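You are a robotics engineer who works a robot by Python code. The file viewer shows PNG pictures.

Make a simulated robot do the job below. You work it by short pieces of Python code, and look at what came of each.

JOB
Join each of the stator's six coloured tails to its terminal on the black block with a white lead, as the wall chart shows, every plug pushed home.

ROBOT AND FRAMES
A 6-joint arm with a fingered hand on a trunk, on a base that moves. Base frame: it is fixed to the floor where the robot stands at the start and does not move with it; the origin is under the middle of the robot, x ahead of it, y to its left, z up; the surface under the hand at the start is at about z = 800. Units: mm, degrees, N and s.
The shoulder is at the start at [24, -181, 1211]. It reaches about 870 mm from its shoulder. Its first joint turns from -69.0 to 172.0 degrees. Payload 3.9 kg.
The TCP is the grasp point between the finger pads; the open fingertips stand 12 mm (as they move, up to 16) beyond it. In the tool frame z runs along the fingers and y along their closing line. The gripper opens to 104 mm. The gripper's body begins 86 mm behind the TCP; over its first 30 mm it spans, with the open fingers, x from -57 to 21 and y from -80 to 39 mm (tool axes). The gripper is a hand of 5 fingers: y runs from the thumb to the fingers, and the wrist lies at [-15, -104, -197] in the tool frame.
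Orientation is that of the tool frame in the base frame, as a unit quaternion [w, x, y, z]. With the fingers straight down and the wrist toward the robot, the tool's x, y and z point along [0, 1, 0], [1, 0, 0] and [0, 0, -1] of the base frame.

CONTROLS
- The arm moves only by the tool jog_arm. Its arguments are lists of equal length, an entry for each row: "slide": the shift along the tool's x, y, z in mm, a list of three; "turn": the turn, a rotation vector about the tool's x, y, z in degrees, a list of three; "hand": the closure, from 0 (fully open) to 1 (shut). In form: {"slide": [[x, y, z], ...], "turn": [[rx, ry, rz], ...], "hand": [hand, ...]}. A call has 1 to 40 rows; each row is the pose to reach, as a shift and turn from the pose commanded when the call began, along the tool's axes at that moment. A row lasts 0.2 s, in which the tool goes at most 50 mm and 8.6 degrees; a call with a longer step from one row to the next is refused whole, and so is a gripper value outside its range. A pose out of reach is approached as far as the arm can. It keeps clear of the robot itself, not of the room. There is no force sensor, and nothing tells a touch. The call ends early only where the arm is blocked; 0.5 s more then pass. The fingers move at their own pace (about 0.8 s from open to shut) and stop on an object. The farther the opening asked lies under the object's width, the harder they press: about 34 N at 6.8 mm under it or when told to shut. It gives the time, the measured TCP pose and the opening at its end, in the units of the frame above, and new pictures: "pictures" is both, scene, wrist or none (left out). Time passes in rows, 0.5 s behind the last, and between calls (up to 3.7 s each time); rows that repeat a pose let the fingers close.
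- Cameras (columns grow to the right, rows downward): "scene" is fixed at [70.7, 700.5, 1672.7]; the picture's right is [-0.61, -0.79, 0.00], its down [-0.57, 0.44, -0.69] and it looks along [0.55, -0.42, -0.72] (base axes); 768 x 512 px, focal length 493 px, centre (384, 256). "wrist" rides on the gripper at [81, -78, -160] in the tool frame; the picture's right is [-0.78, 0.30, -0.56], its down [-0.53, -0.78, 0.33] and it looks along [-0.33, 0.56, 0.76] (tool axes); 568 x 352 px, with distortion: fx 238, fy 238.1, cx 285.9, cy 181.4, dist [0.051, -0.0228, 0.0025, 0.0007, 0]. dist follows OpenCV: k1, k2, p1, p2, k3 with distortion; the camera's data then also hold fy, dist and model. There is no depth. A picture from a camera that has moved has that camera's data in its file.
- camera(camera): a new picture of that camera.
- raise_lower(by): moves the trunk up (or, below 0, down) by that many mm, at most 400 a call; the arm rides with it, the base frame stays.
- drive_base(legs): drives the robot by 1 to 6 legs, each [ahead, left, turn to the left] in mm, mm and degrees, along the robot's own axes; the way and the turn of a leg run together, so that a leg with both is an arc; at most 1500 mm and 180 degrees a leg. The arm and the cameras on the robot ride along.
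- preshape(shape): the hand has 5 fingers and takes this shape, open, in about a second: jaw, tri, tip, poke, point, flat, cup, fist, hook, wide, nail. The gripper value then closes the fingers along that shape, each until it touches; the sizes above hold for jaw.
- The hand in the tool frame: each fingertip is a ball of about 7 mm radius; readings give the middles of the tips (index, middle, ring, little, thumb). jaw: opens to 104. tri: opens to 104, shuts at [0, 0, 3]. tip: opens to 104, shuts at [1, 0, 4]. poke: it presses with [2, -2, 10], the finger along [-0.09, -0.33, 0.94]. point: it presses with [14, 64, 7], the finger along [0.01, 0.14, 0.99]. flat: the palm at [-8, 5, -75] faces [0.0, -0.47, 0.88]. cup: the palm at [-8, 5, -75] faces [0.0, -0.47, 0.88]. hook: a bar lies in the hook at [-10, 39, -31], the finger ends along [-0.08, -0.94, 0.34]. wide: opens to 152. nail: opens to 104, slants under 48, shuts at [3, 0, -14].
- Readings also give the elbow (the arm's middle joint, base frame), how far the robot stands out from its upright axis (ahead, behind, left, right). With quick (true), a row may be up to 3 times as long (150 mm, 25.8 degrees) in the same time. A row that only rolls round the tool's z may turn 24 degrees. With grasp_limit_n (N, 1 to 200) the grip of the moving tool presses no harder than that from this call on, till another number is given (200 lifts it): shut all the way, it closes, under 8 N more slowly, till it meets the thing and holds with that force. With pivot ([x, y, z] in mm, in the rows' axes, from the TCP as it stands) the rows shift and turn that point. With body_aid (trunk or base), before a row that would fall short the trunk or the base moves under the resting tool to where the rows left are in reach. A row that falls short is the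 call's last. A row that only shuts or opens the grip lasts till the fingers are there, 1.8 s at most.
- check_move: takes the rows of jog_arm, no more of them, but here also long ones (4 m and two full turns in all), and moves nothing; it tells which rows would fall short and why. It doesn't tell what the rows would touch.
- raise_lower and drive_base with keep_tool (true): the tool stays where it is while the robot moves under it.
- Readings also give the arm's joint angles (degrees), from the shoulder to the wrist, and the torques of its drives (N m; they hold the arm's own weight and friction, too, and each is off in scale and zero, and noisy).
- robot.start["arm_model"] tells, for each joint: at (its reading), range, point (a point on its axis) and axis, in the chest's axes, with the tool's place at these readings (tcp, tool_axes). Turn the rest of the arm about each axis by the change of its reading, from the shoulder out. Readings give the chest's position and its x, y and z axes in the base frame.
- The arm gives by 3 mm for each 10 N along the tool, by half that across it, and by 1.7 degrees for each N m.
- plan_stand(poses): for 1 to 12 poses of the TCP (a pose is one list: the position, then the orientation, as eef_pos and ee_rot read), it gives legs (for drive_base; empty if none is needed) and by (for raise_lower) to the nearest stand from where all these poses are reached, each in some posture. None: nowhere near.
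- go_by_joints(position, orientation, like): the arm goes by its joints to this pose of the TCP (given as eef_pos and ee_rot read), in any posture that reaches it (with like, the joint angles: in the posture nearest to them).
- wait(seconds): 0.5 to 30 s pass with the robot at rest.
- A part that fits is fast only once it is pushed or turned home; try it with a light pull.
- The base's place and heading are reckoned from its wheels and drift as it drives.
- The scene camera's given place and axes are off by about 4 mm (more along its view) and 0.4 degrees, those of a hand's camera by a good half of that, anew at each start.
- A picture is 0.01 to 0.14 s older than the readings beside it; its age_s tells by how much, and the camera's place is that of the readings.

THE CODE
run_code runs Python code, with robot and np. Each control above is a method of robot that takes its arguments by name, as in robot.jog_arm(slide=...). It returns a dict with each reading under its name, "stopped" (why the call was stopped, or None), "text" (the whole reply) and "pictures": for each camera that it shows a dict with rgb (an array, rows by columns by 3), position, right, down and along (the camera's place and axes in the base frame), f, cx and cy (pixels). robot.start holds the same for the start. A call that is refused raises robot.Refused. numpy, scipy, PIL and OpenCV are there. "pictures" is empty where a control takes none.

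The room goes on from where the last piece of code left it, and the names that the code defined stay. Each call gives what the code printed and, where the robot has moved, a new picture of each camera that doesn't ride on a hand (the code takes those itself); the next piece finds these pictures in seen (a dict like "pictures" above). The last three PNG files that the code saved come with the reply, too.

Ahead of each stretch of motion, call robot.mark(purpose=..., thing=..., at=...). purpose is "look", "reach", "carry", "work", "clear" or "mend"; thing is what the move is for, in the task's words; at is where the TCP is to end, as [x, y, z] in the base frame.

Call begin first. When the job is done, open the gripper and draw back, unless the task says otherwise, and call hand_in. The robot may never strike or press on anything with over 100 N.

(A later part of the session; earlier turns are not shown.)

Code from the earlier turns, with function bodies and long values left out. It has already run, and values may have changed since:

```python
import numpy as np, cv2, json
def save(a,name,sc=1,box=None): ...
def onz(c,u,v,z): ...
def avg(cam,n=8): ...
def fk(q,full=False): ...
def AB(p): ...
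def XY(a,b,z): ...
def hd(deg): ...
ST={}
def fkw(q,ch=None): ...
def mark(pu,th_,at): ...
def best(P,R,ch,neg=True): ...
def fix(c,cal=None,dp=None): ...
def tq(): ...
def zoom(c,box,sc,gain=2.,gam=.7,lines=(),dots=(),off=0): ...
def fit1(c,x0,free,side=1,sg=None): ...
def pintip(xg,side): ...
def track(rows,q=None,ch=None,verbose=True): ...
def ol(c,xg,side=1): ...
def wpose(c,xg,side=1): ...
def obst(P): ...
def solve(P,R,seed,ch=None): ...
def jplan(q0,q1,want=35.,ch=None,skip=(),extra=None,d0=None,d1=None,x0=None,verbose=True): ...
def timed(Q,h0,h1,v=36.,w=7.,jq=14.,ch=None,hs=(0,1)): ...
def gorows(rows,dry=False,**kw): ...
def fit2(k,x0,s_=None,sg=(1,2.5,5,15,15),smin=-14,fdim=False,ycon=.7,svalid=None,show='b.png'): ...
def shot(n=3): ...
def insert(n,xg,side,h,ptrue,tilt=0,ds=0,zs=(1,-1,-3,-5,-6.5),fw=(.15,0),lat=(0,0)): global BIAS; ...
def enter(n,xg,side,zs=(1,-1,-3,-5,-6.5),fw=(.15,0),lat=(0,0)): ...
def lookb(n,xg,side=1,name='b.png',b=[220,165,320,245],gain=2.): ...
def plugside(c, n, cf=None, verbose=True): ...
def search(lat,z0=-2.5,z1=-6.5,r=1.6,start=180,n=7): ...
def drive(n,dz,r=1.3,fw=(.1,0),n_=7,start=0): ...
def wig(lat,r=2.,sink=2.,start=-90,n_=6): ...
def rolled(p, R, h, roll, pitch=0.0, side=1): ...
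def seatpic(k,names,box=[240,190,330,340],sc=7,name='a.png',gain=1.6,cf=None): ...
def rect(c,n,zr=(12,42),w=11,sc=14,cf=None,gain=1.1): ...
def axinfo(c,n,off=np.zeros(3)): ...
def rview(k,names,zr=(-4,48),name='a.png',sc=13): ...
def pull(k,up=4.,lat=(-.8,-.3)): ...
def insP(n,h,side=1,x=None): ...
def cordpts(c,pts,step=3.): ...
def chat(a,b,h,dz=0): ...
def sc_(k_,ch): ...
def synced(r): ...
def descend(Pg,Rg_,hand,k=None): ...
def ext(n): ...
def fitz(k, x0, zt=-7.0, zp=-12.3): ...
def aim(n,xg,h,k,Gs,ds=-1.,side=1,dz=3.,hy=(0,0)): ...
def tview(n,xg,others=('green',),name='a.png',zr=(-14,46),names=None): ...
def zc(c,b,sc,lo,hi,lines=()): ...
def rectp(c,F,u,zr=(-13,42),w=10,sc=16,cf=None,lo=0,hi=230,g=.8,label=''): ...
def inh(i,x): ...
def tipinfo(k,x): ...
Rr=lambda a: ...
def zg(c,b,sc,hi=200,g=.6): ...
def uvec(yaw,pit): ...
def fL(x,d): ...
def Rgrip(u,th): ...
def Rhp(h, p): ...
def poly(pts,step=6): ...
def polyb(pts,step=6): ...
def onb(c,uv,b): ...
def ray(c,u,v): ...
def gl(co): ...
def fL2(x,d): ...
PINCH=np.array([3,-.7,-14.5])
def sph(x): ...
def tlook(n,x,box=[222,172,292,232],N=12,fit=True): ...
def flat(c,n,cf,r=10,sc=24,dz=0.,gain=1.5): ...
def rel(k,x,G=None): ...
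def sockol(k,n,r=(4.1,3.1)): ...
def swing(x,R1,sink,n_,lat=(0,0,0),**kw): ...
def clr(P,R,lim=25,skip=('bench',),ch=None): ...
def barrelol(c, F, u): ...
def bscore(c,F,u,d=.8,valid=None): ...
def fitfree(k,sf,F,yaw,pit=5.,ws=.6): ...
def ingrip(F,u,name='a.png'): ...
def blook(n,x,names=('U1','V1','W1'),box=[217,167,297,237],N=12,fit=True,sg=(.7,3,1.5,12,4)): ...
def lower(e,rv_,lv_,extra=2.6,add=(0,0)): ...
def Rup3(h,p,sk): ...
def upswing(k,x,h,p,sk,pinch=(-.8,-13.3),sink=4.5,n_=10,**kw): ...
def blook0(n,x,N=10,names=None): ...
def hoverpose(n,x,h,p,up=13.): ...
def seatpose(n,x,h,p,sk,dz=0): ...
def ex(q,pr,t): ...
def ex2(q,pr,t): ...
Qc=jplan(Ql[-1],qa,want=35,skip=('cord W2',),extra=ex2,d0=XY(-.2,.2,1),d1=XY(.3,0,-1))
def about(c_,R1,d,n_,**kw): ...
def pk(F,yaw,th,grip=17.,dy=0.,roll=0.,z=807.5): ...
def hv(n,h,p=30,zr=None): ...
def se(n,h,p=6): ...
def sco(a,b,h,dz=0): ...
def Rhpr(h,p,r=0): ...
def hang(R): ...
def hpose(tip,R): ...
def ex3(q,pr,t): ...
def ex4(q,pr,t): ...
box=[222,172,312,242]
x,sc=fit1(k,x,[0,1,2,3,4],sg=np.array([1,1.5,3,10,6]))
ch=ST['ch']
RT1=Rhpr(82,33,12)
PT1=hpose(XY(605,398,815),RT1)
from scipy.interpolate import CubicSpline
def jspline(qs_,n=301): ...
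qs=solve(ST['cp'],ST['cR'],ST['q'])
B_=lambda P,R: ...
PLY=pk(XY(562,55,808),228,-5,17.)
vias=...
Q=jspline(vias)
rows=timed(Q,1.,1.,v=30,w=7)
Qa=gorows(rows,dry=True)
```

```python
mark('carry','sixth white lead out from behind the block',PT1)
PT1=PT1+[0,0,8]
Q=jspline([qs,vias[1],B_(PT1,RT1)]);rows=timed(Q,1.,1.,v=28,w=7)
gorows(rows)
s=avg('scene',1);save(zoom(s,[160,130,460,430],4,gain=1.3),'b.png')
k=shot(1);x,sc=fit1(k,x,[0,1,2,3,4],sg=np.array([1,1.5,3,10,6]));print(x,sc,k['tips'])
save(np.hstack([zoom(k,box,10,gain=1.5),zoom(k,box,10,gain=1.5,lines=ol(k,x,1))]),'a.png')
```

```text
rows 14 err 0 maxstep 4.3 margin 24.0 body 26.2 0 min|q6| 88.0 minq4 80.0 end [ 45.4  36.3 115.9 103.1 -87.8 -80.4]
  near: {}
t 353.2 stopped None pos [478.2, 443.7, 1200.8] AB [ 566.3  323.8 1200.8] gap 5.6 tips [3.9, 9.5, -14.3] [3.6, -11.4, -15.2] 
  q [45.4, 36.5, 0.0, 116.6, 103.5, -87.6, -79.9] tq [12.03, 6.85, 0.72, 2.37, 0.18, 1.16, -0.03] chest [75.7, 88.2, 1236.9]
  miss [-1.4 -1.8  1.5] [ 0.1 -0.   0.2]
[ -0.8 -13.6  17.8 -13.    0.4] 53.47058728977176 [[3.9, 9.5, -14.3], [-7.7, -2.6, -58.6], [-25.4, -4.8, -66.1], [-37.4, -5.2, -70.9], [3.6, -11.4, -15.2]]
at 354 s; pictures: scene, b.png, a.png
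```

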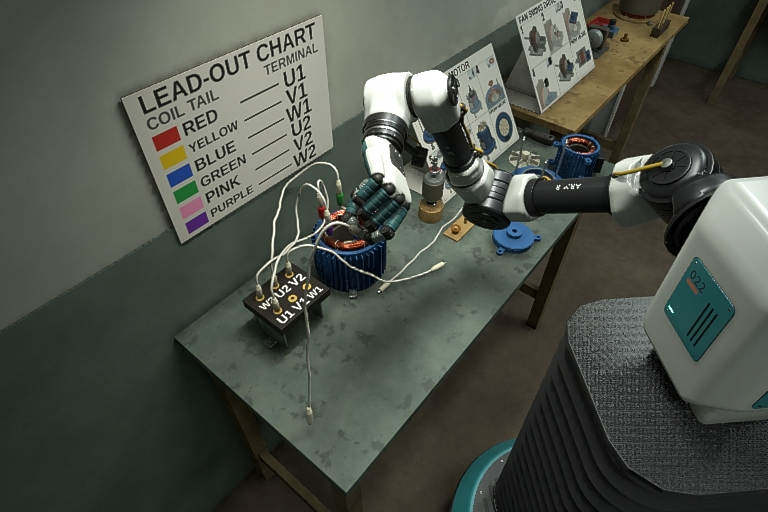

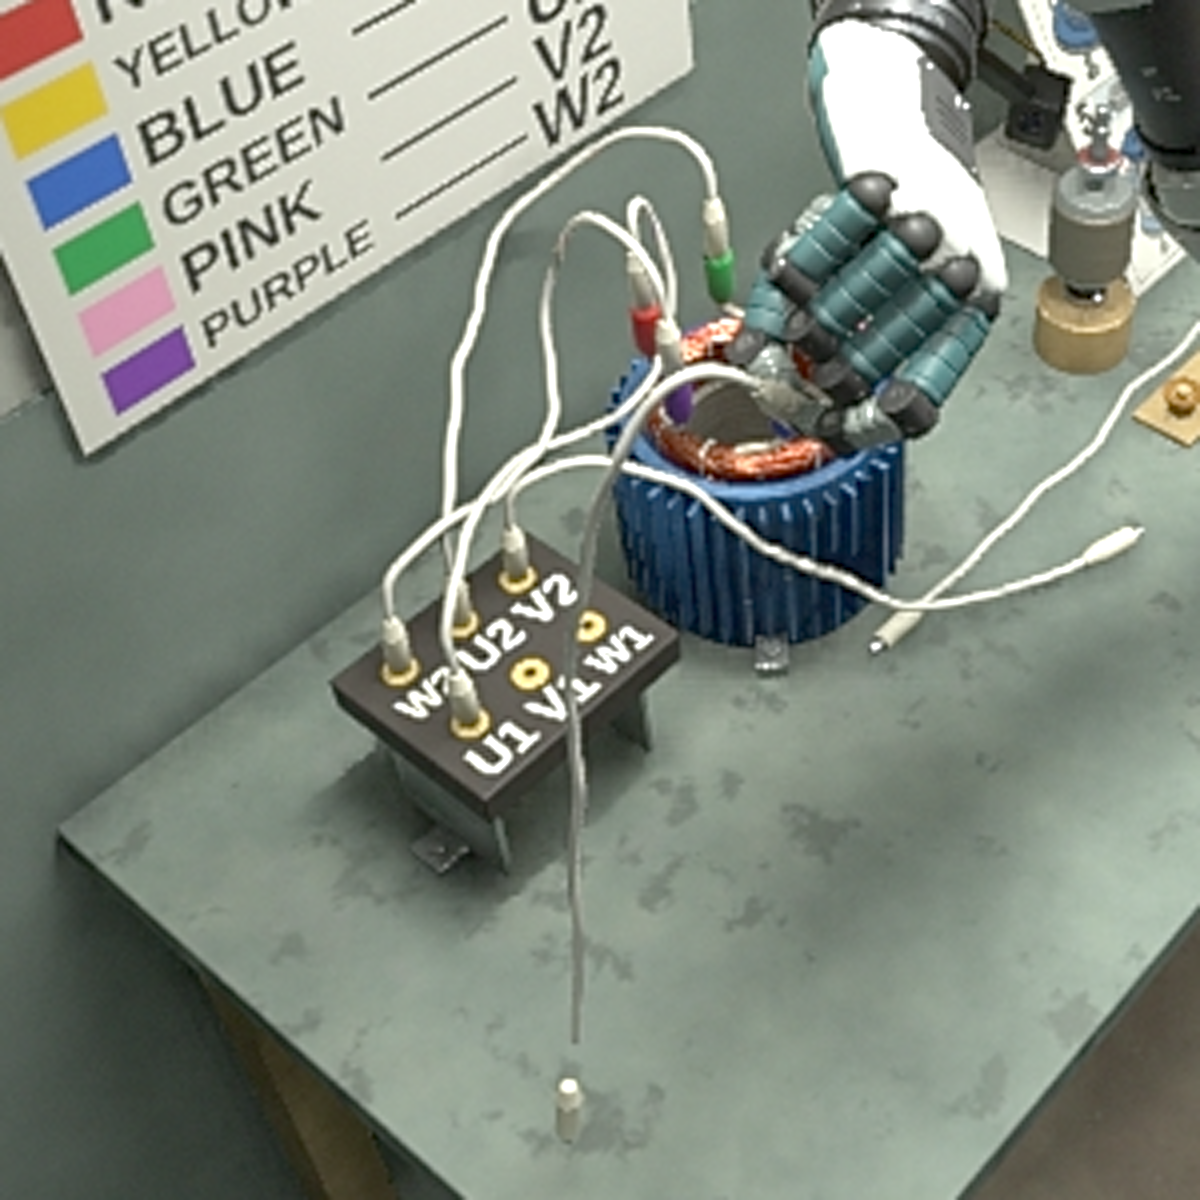

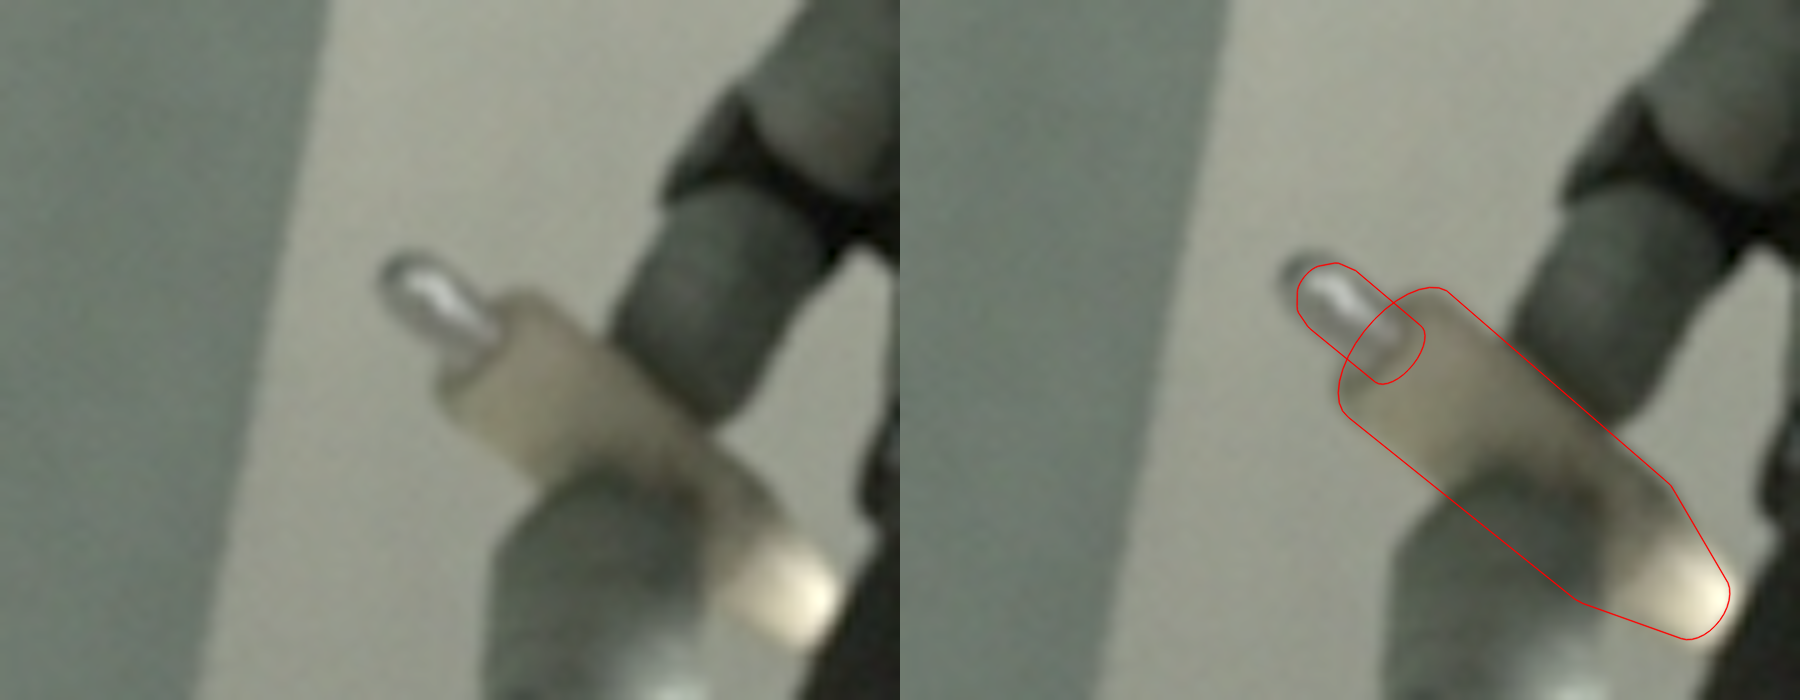

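```python
print(AB(onz(fix(s),np.array([[309,420.]]),820)) if True else '')
qs=solve(ST['cp'],ST['cR'],ST['q'])
PLY=pk(XY(562,55,808),228,-11,17.8,z=809.)
vias=[qs,B_(XY(570,275,1185),Rhpr(78,42,12)),B_(XY(578,215,1105),Rhpr(70,57,10)),B_(XY(578,130,975),Rhpr(58,82,3)),B_(PLY[0]+XY(1,10,45),PLY[1]),B_(*PLY)]
print([None if v is None else v.round().tolist() for v in vias])
Q=jspline(vias);rows=timed(Q,1.,1.,v=28,w=7)
Qa=gorows(rows,dry=True)
for (p,R,h),q in list(zip(rows,Qa))[::2]:print(AB(p).round(),q.round())
```

```text
Traceback (most recent call last):
  File "code313", line 1, in <module>
    print(AB(onz(fix(s),np.array([[309,420.]]),820)) if True else '')
             ~~~^^^^^^^^^^^^^^^^^^^^^^^^^^^^^^^^^^^
TypeError: onz() missing 1 required positional argument: 'z'
at 354 s; pictures: none, as the robot has not moved
```

```python
print(AB(onz(fix(s),309,420,820)))
qs=solve(ST['cp'],ST['cR'],ST['q'])
PLY=pk(XY(562,55,808),228,-11,17.8,z=809.)
vias=[qs,B_(XY(570,275,1185),Rhpr(78,42,12)),B_(XY(578,215,1105),Rhpr(70,57,10)),B_(XY(578,130,975),Rhpr(58,82,3)),B_(PLY[0]+XY(1,10,45),PLY[1]),B_(*PLY)]
print([None if v is None else v.round().tolist() for v in vias])
Q=jspline(vias);rows=timed(Q,1.,1.,v=28,w=7)
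Qa=gorows(rows,dry=True)
for (p,R,h),q in list(zip(rows,Qa))[::2]:print(AB(p).round(),q.round())
```

```text
[586.9 440.8 820. ]
[[46.0, 36.0, 115.0, 103.0, -88.0, -80.0], [43.0, 47.0, 120.0, 108.0, -87.0, -73.0], [30.0, 60.0, 123.0, 110.0, -84.0, -70.0], [14.0, 61.0, 120.0, 103.0, -94.0, -67.0], [-12.0, 67.0, 116.0, 97.0, -67.0, -81.0], [-12.0, 58.0, 111.0, 91.0, -71.0, -87.0]]
rows 21 err 0 maxstep 6.2 margin 21.0 body 52.4 0 min|q6| 67.0 minq4 111.0 end [-12.1  58.1 111.1  90.5 -70.8 -86.5]
  near: {'bench': (-1, 'itip', 20)}
every row is in reach
fingertips at the last pose, as now bent (base frame): [[535.0, 199.0, 810.0], [545.0, 196.0, 856.0], [555.0, 209.0, 867.0], [561.0, 218.0, 874.0], [553.0, 188.0, 811.0]]
[ 568.  320. 1199.] [ 46.  37. 116. 103. -88. -79.]
[ 570.  279. 1188.] [ 43.  46. 119. 108. -87. -74.]
[ 575.  243. 1149.] [ 36.  55. 122. 110. -84. -72.]
[ 578.  214. 1104.] [ 30.  60. 123. 109. -84. -70.]
[ 580.  183. 1060.] [ 25.  61. 123. 108. -89. -68.]
[ 580.  152. 1016.] [ 20.  61. 121. 105. -94. -66.]
[578. 126. 968.] [ 13.  62. 120. 103. -93. -67.]
[575. 108. 918.] [  3.  64. 119. 101. -84. -71.]
[576.  91. 866.] [ -8.  67. 117.  99. -72. -78.]
[580.  75. 817.] [-13.  63. 114.  94. -67. -84.]
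[578.  72. 796.] [-12.  58. 111.  91. -71. -87.]
at 358 s; pictures: scene
```

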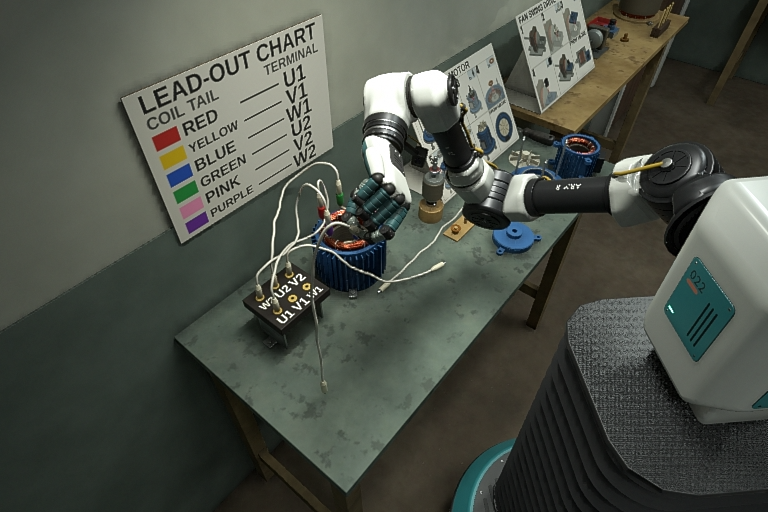

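```python
mark('carry','sixth white lead onto the front of the bench, to take its plug squarely',PLY[0])
gorows(rows)
k=shot(4);x,sc=fit1(k,x,[0,1,2,3,4],sg=np.array([1,1.5,3,10,6]));print(x,sc,k['tips'])
F,u=wpose(k,x);print(AB(F),AB(u))
save(np.hstack([zoom(k,box,10,gain=1.5),zoom(k,box,10,gain=1.5,lines=ol(k,x,1))]),'a.png')
s=avg('scene',3);save(zoom(s,[230,200,480,420],6,gain=1.3),'b.png')
```

```text
rows 21 err 0 maxstep 6.2 margin 21.0 body 52.4 0 min|q6| 67.0 minq4 111.0 end [-12.1  58.1 111.1  90.5 -70.8 -86.5]
  near: {'bench': (-1, 'itip', 20)}
t 363.2 stopped None pos [544.3, 200.5, 796.8] AB [575.6  71.9 796.8] gap 7.0 tips [3.9, 9.5, -14.3] [2.3, -12.0, -16.0] 
  q [-13.5, 59.4, 0.0, 112.2, 91.0, -69.3, -86.1] tq [5.11, 12.05, 0.42, 3.33, 0.02, 0.37, -0.01] chest [75.9, 88.1, 1237.4]
  miss [-2.  -1.1  0.8] [-0.1  0.  -0. ]
[ -0.5 -14.4  16.7  -3.   -1.3] 79.60172976201423 [[3.9, 9.5, -14.3], [-7.7, -2.6, -58.6], [-25.4, -4.8, -66.1], [-37.4, -5.2, -70.9], [2.3, -12.0, -16.0]]
[561.6  54.4 807.9] [-0.6 -0.8 -0.1]
at 363 s; pictures: scene, a.png, b.png
```

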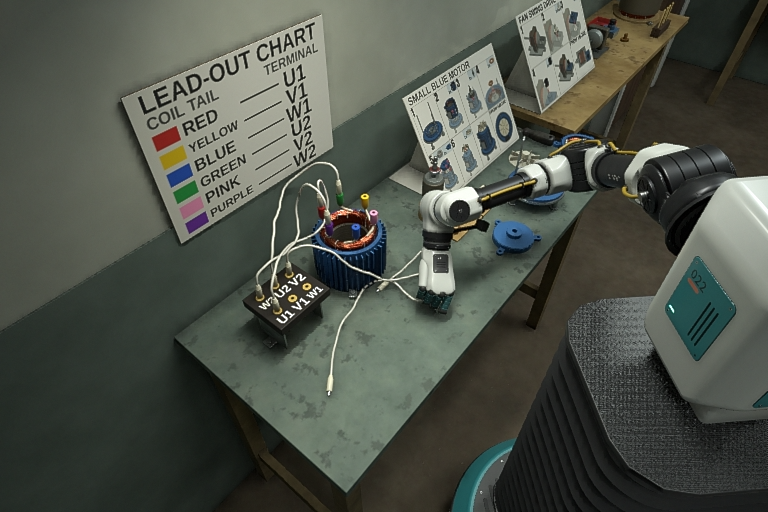

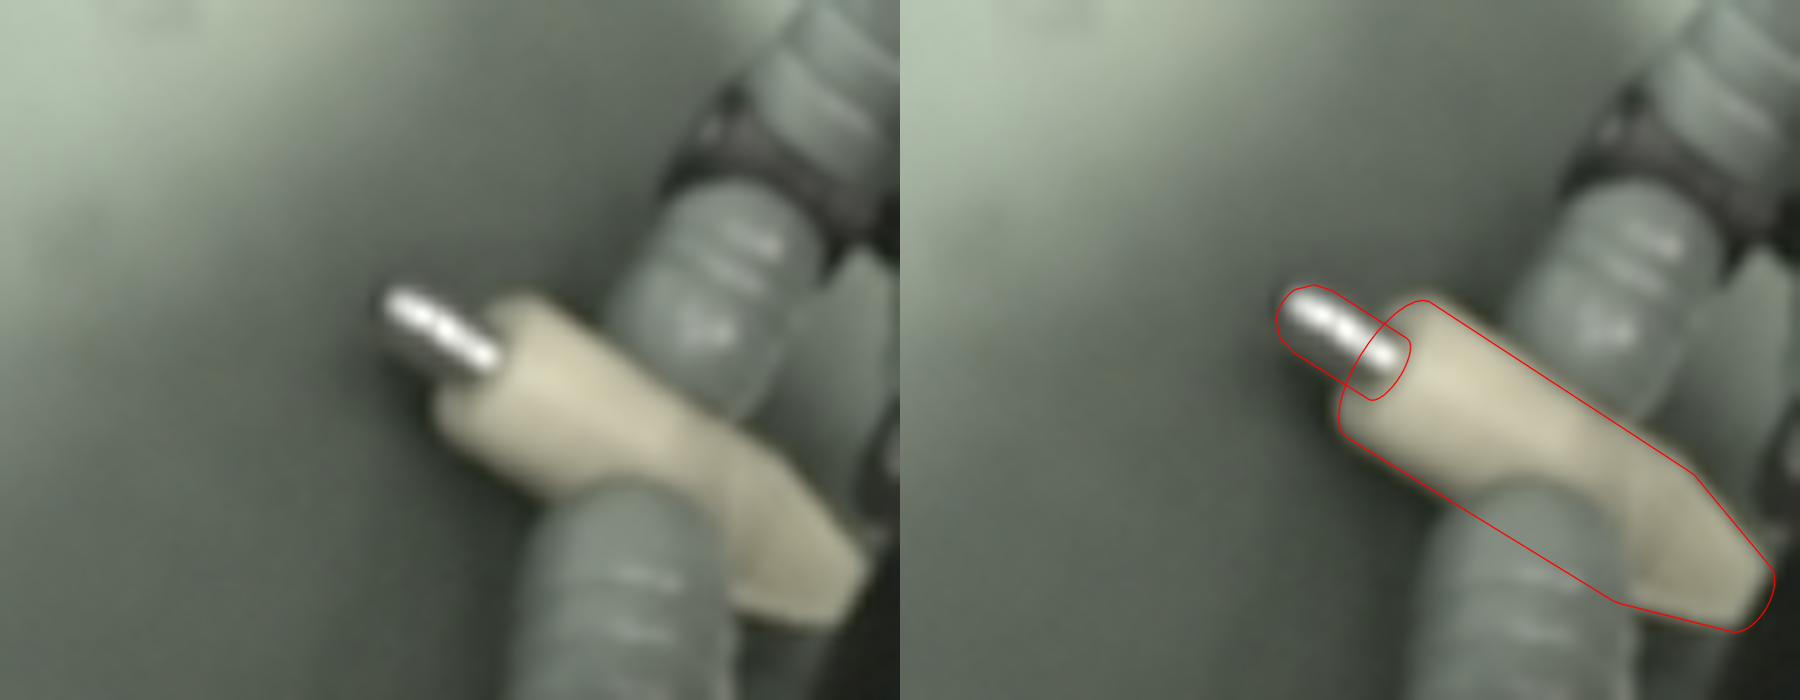

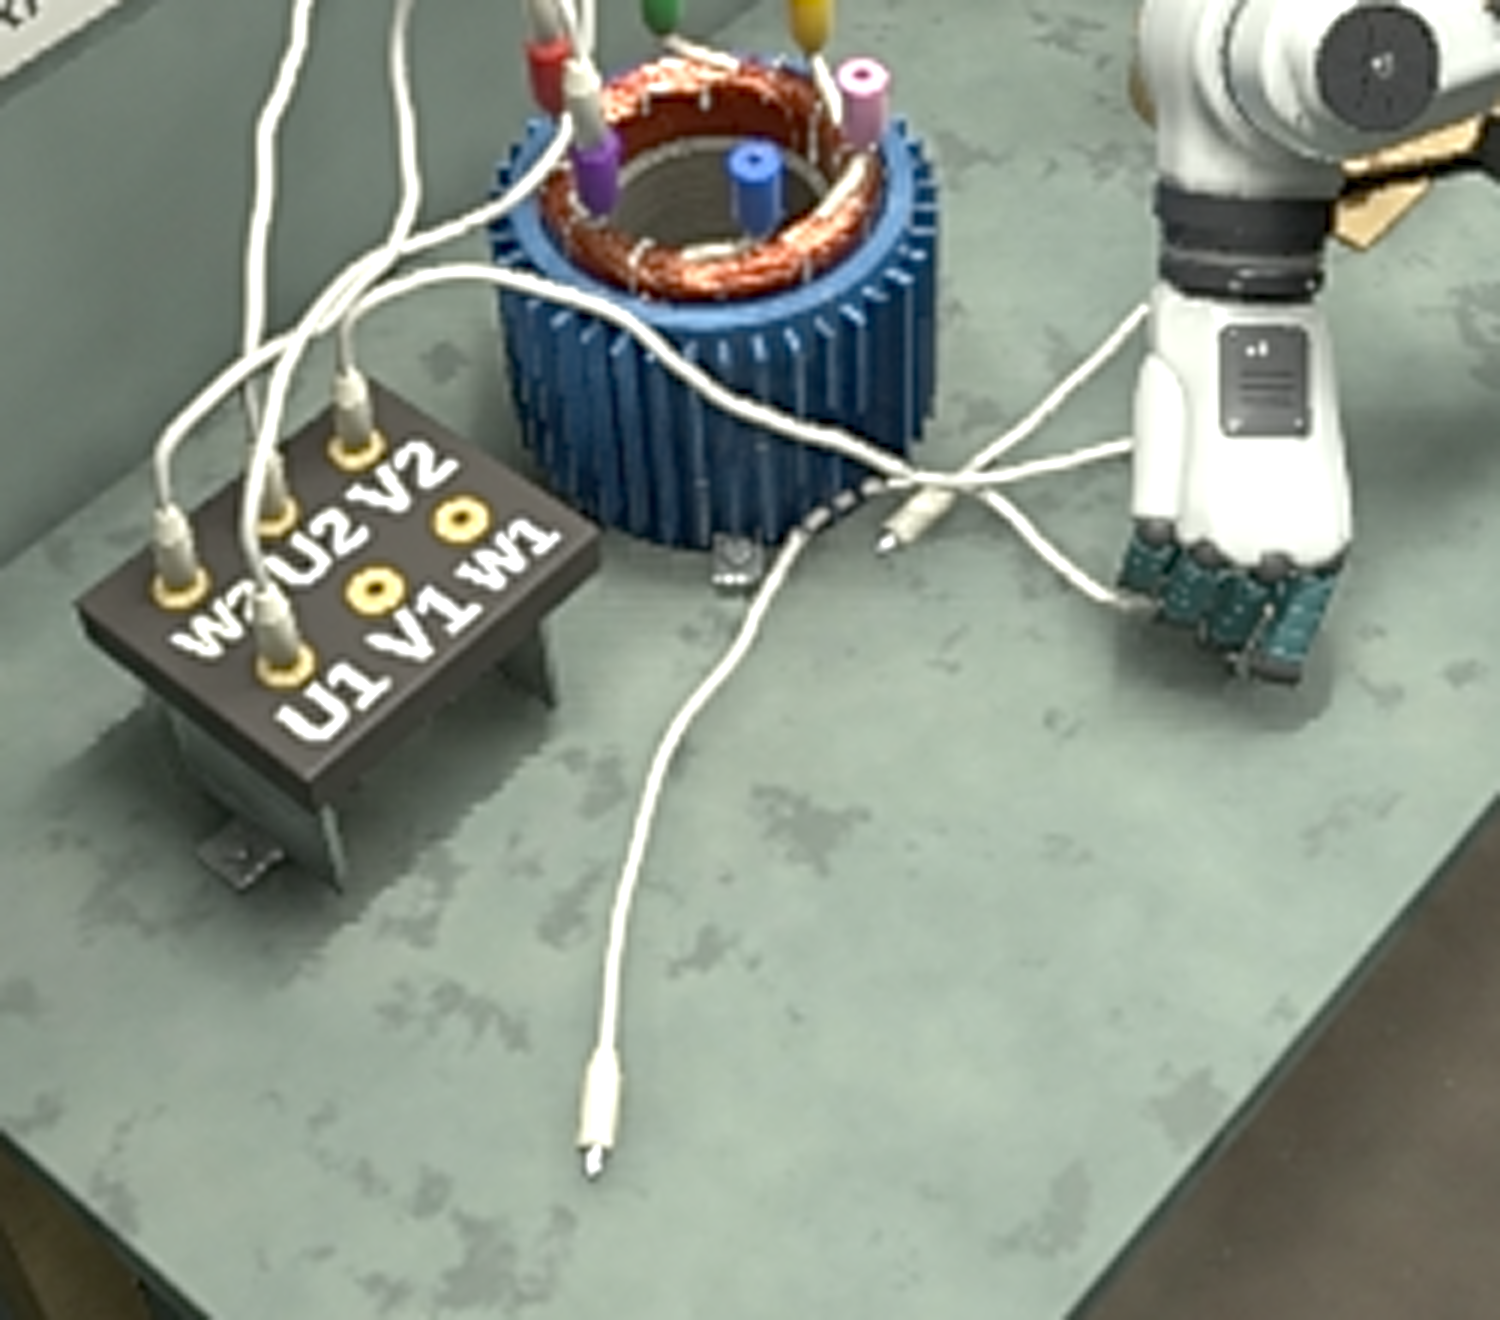

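```python
y=fit2(k,x,show='a.png');xg=y[:5].copy();xg=(xg+x)/2;print(xg)
Phy,Rhy=hoverpose('yellow',np.r_[xg[:3],0,-2],-31,28,18);Phy=Phy-5*hd(-31)
qhy=best(Phy,Rhy,ST['ch'])[1];print(qhy,clr(Phy,Rhy,lim=25))
p1=ST['cp'].copy();R0=ST['cR'].copy()
lift=[(p1+XY(0,.3*i*i,8.*i),R0,1.) for i in range(1,3)];Ql,ok=track(lift)
Pa=Phy+[0,0,30]-22*hd(-31);qa=solve(Pa,Rhy,qhy)
def ex5(q,pr,t):
    a_,b_,z_=AB(pr[0]);tipw=pr[0]+pr[1]@pintip(xg,1);o=obst(np.array([tipw]))
    return [2*max(0,q[1]-67),.3*max(0,a_-np.interp(z_,[850,960,1040,1060],[600,640,740,830])),.5*max(0,min(35,200*t)-min(v.min() for k_,v in o.items() if k_ not in('bench','yellow')))]
Q=jplan(Ql[-1],qa,want=35,extra=ex5,d0=XY(0,.2,1),d1=XY(.7,-.4,-.6))
Q=np.vstack([Q,[solve(Pa+(Phy-Pa)*t,Rhy,qa) for t in np.linspace(0,1,21)[1:]]])
rows=timed(Q,1.,1.,v=28,w=6.5)
Qa=gorows(lift+rows,dry=True)
for (p,R,h),q in list(zip(lift+rows,Qa))[::2]:print(AB(p).round(),AB(p+R@pintip(xg,1)).round(),q.round())
```

```text
fit [-1.11, -16.17, 17.34, 2.08, 1.4, -0.0, 0.0, -0.0, 5.75, 9.6, 2.59] sd [0.5, 1.0, 0.4, 1.2, 0.9] cost 35.8 tip [ 29.9  -0.5 -15.2]
[ -0.8 -15.3  17.   -0.5   0. ]
[ -0.3  50.3 115.7  -4.8 -64.8 -10.8] (28, {'plug green': (13, 'iDIP'), 'cord G': (17, 'iDIP'), 'cord W2': (24, 'iPIP')})
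rows 2 err 0 maxstep 1.9 margin 31.0 body 57.0 0 min|q6| 69.0 minq4 112.0 end [-13.   61.9 113.1  93.2 -68.7 -84.9]
via [  2.  12.  25.  10. -14.   8.   8.  17.  25.  10. -22.   3.] cost 9.5
rows 23 err 0 maxstep 7.2 margin 8.0 body 47.1 21 min|q6| 65.0 minq4 112.0 end [ -0.2  50.1 115.7  -4.8 -64.8 -11.1]
  near: {'bench': (7, 'itip', 0), 'plug green': (13, 'iDIP', 22), 'cord W2': (24, 'iPIP', 22), 'cord G': (17, 'iDIP', 22)}
would fall short: row 11, 12, 13, 14, 15, 16, 17, 18, 19, 20, 21, 22, 23 (row 11: the arm can't take that pose from this posture; short by 24.0 mm and 7.0 degrees; another posture of the arm reaches the last pose; with body_aid the robot looks for a place from which the rows are in reach)
fingertips at the last pose, as now bent (base frame): [[771.0, 230.0, 1028.0], [735.0, 230.0, 1059.0], [736.0, 228.0, 1078.0], [737.0, 227.0, 1090.0], [763.0, 212.0, 1029.0]]
[578.  73. 804.] [557.  48. 813.] [-13.  60. 112.  92. -70. -86.]
[577.  75. 818.] [557.  51. 827.] [-13.  62. 114.  92. -69. -83.]
[583.  81. 859.] [562.  57. 869.] [-10.  65. 123.  84. -74. -73.]
[606.  84. 907.] [582.  62. 915.] [ -6.  67. 131.  72. -79. -61.]
[636.  85. 950.] [608.  67. 952.] [ -4.  67. 135.  61. -83. -52.]
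[666.  85. 987.] [635.  71. 984.] [ -1.  66. 136.  51. -84. -44.]
[ 694.   83. 1019.] [ 663.   74. 1011.] [  1.  65. 136.  41. -84. -38.]
[ 722.   77. 1043.] [ 691.   74. 1031.] [  2.  62. 134.  30. -83. -32.]
[ 749.   69. 1060.] [ 720.   72. 1044.] [  3.  59. 131.  19. -81. -26.]
[ 776.   57. 1063.] [ 749.   66. 1045.] [  3.  54. 126.   7. -77. -20.]
[ 801.   42. 1040.] [ 777.   56. 1021.] [  1.  50. 119.  -4. -69. -13.]
[ 812.   36. 1023.] [ 788.   49. 1004.] [ -0.  50. 116.  -5. -65. -11.]
at 363 s; pictures: scene, a.png
```

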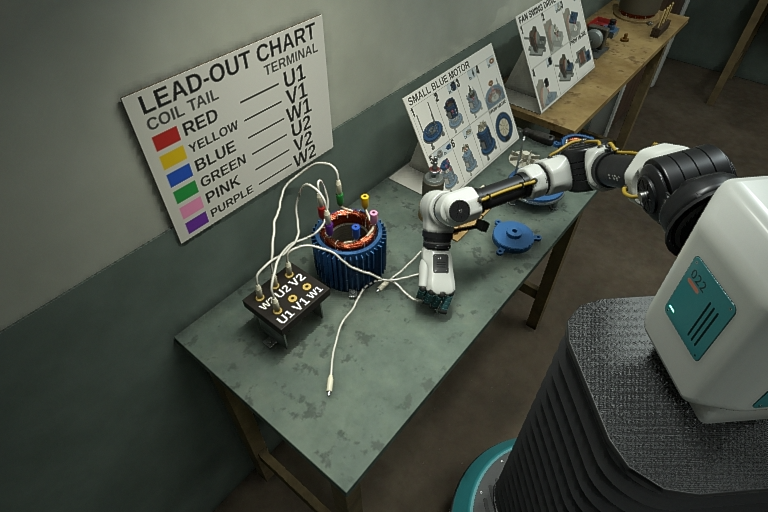

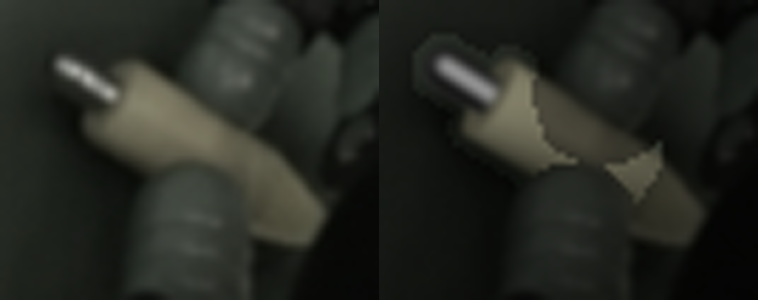

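```python
def detJ(q):
    p,R,pts,axs=fk(q,True);J=np.hstack([np.cross(axs,p-pts)/300.,axs]);return np.linalg.det(J)
print(np.round([detJ(q) for q in Qa],2))
print(np.round([detJ(q) for q in Qc[::15]],2))
def ex6(q,pr,t):return list(ex5(q,pr,t))[1:]+[2*max(0,q[1]-70),150*max(0,.12-sgn*detJ(q))]
sgn=np.sign(detJ(Ql[-1]));print(sgn,detJ(qa))
Q=jplan(Ql[-1],qa,want=35,extra=ex6,d0=XY(0,.2,1),d1=XY(.7,-.4,-.6))
Q=np.vstack([Q,[solve(Pa+(Phy-Pa)*t,Rhy,qa) for t in np.linspace(0,1,21)[1:]]])
rows=timed(Q,1.,1.,v=28,w=6.5)
Qa=gorows(lift+rows,dry=True)
for (p,R,h),q in list(zip(lift+rows,Qa))[::2]:print(AB(p).round(),AB(p+R@pintip(xg,1)).round(),q.round(),round(detJ(q),2))
```

```text
[-0.5 -0.4 -0.4 -0.3 -0.3 -0.2 -0.2 -0.1 -0.1 -0.1 -0.1 -0.1 -0.1 -0.1 -0.1 -0.1 -0.1 -0.1 -0.2 -0.2 -0.3 -0.3 -0.3]
[-0.6 -0.4 -0.3 -0.2 -0.1 -0.1 -0.1 -0.1 -0.1 -0.2 -0.2 -0.2 -0.2 -0.2]
-1.0 -0.27745143086826335
via [  5.  14.  20.  22. -15.  10.  18.   9.  22.  13. -34.   1.] cost 10.3
rows 23 err 0 maxstep 8.3 margin 11.0 body 47.1 21 min|q6| 65.0 minq4 112.0 end [ -0.2  50.1 115.7  -4.8 -64.8 -11.1]
  near: {'bench': (7, 'itip', 0), 'plug green': (13, 'iDIP', 22), 'cord W2': (24, 'iPIP', 22), 'cord G': (17, 'iDIP', 22)}
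every row is in reach
fingertips at the last pose, as now bent (base frame): [[771.0, 230.0, 1028.0], [735.0, 230.0, 1059.0], [736.0, 228.0, 1078.0], [737.0, 227.0, 1090.0], [763.0, 212.0, 1029.0]]
[578.  73. 804.] [557.  48. 813.] [-13.  60. 112.  92. -70. -86.] -0.45
[577.  75. 818.] [557.  51. 827.] [-13.  62. 114.  93. -69. -83.] -0.41
[581.  82. 860.] [560.  59. 871.] [ -9.  65. 121.  88. -75. -73.] -0.31
[605.  85. 910.] [580.  64. 919.] [ -3.  66. 128.  78. -82. -61.] -0.22
[637.  86. 952.] [609.  69. 957.] [  1.  65. 131.  67. -86. -52.] -0.16
[668.  86. 988.] [637.  73. 988.] [  4.  64. 133.  56. -89. -44.] -0.13
[ 696.   83. 1018.] [ 664.   76. 1013.] [  6.  61. 133.  45. -90. -38.] -0.12
[ 723.   78. 1042.] [ 691.   76. 1032.] [  7.  59. 132.  34. -89. -33.] -0.12
[ 749.   69. 1058.] [ 719.   74. 1045.] [  7.  56. 130.  22. -86. -27.] -0.15
[ 775.   58. 1063.] [ 748.   68. 1046.] [  6.  52. 126.   8. -80. -20.] -0.21
[ 801.   42. 1041.] [ 777.   56. 1022.] [  2.  50. 119.  -4. -69. -13.] -0.29
[ 812.   36. 1023.] [ 788.   49. 1004.] [ -0.  50. 116.  -5. -65. -11.] -0.31
at 363 s; pictures: scene
```

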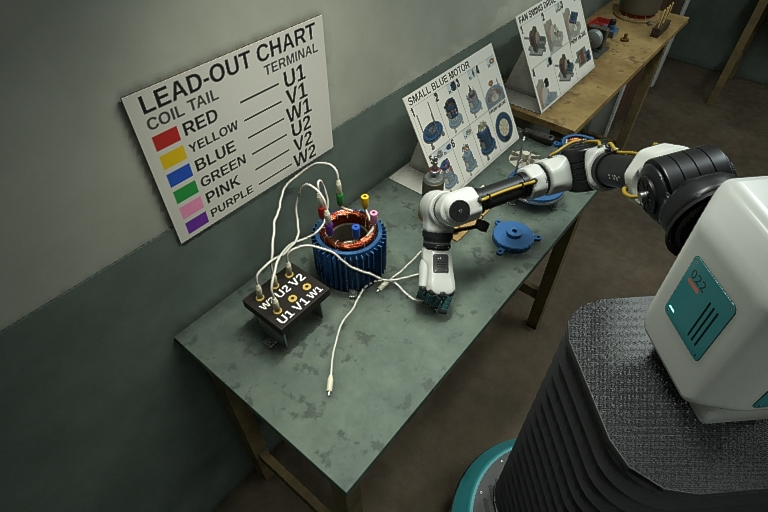

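```python
mark('carry','plug of the sixth white lead to the yellow tail',Phy)
gorows(lift+rows)
ST['t0']=tq();ZR=1.1
k,x=tlook('yellow',np.array([-.8,-14.6,17.2,0,-2.]))
save(cv2.resize(k['rgb'],None,fx=2.5,fy=2.5,interpolation=cv2.INTER_CUBIC),'c.png')
```

```text
rows 23 err 0 maxstep 8.3 margin 11.0 body 47.1 21 min|q6| 65.0 minq4 112.0 end [ -0.2  50.1 115.7  -4.8 -64.8 -11.1]
  near: {'bench': (7, 'itip', 0), 'plug green': (13, 'iDIP', 22), 'cord W2': (24, 'iPIP', 22), 'cord G': (17, 'iDIP', 22)}
t 368.2 stopped None pos [781.8, 216.5, 1024.2] AB [ 810.5   33.7 1024.2] gap 7.0 tips [3.9, 9.5, -14.3] [2.7, -11.3, -14.8] 
  q [-2.1, 52.7, 0.0, 116.9, -4.2, -64.7, -8.4] tq [6.09, 12.43, 0.77, 3.89, -1.22, 0.7, 0.01] chest [75.7, 88.0, 1239.0]
  miss [-1.  -2.3  1.1] [0.2 0.2 0.3]
# 146 axis at x=3 [  3.    4.8 -26.5] tips [3.9, 9.5, -14.3] [2.7, -11.3, -14.8] pinch h 50.2 rigid-cmd [-2.3 -2.2  1.3]
[ -0.8 -14.6  16.3   0.    2.3]
tip-lip ray,left,z [-2.7 -3.9 20.3] slope 0.25 | if on the lip: ray 159.7 left -7.5
at 368 s; pictures: scene, a.png, b.png, c.png
```

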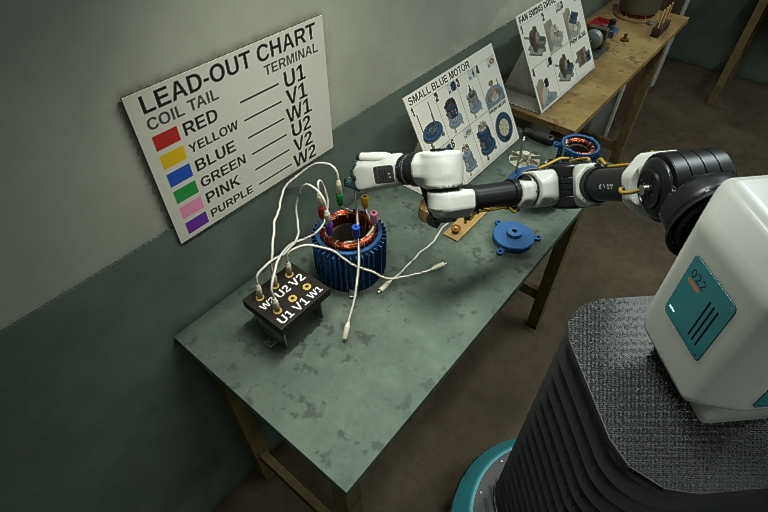

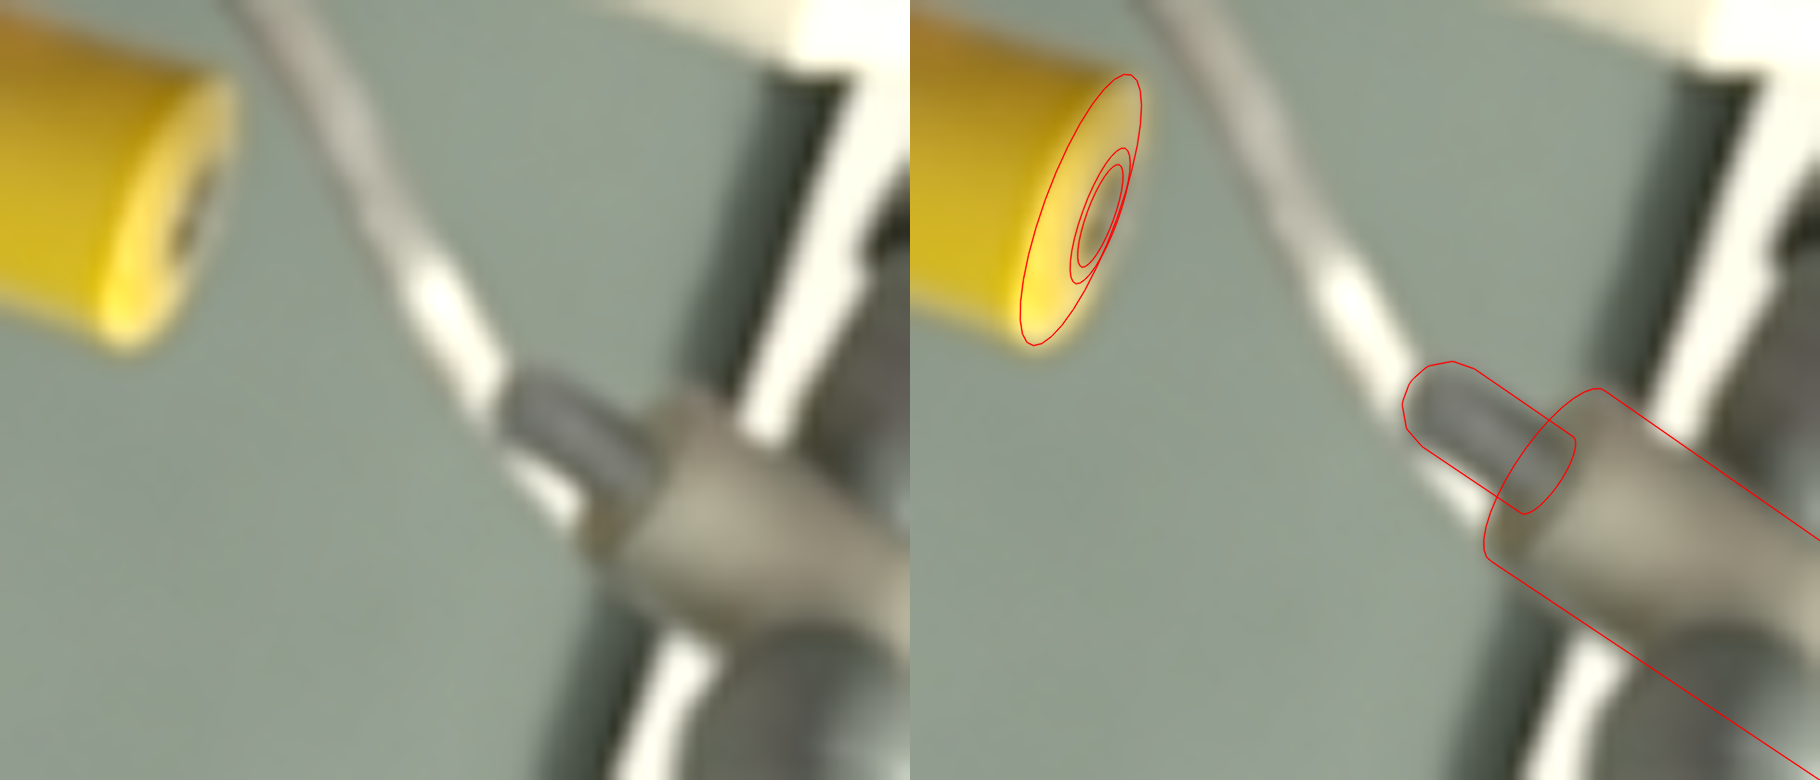

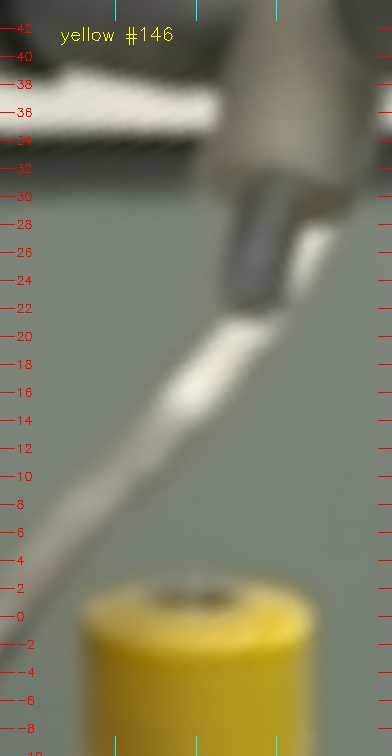

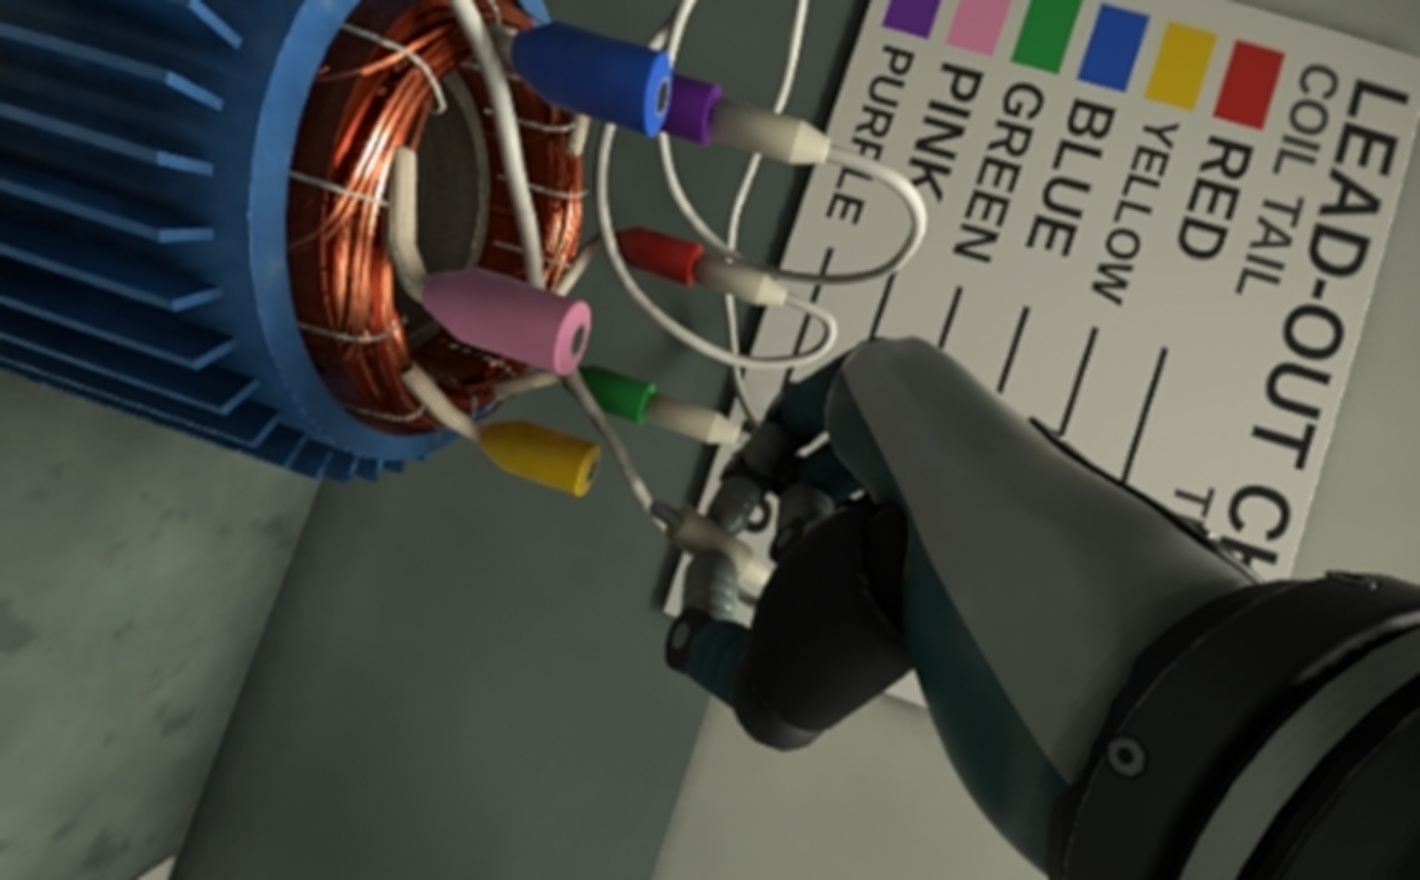

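```python
y=fit2(k,x,show=None);y2=fit2(k,x,fdim=True,show=None)
xh=np.mean([x,y[:5],y2[:5]],0);print(xh);rv_,lv_,e=rel(k,xh)
mark('work','plug into the yellow tail',ST['cp']+[0,0,-e[2]-10])
lower(e,rv_,lv_,extra=-3.5,add=(0,0))
k,x=tlook('yellow',xh,box=[232,177,292,227])
y=fit2(k,xh,show=None);y2=fit2(k,xh,fdim=True,show=None)
for x_ in(y[:5],y2[:5]):rel(k,x_)
```

```text
fit [-0.83, -14.85, 16.4, 0.57, 2.16, -0.0, -0.0, 0.0, 5.75, 9.6, 2.6] sd [0.5, 1.1, 0.5, 2.6, 1.6] cost 94.1 tip [ 29.    0.1 -14.6]
fit [-0.71, -14.55, 16.33, 0.8, 3.13, 0.0, -0.0, 0.0, 5.88, 9.18, 2.2] sd [0.6, 1.1, 0.5, 2.2, 1.4] cost 74.2 tip [ 28.9   0.7 -14.2]
[ -0.8 -14.7  16.4   0.5   2.5]
tip-lip ray,left,z [-2.5 -3.8 20.3] slope 0.25 | if on the lip: ray 158.9 left -7.3
t 369.8 stopped None pos [782.6, 222.5, 1007.8] AB [ 812.7   39.3 1007.8] gap 7.0 tips [3.9, 9.5, -14.3] [2.7, -11.3, -14.8] 
  q [-0.5, 47.6, 0.0, 114.3, -6.7, -62.9, -11.9] tq [6.57, 12.49, 0.64, 4.4, -1.13, 0.8, 0.06] chest [75.6, 88.1, 1239.0]
  miss [-1.9 -0.4  1.4] [0.2 0.2 0.3]
[ 0.9 -0.8 -0.3]
# 147 axis at x=3 [  3.   -0.8 -27. ] tips [3.9, 9.5, -14.3] [2.7, -11.3, -14.8] pinch h 33.5 rigid-cmd [-1.8 -0.6  0.8]
[ -0.7 -14.7  16.    0.5   2.4]
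tip-lip ray,left,z [0.6 0.9 3.6] slope 0.16 | if on the lip: ray 29.8 left 1.0
fit [0.27, -14.16, 16.54, -3.83, -1.42, -0.0, -0.0, -0.0, 5.75, 9.6, 2.6] sd [0.8, 1.4, 0.6, 1.7, 1.1] cost 149.0 tip [ 29.1  -0.4 -15.9]
fit [-0.06, -13.84, 16.53, -2.6, -0.05, -0.0, 0.0, -0.0, 5.33, 9.13, 2.32] sd [0.8, 1.4, 0.6, 2.5, 1.5] cost 122.6 tip [ 29.1  -0.1 -15. ]
tip-lip ray,left,z [-0.8  1.   3.8] slope 0.16 | if on the lip: ray 29.7 left 1.1
tip-lip ray,left,z [-0.1  0.9  3.4] slope 0.16 | if on the lip: ray 26.8 left 1.0
at 370 s; pictures: scene, a.png, b.png
```

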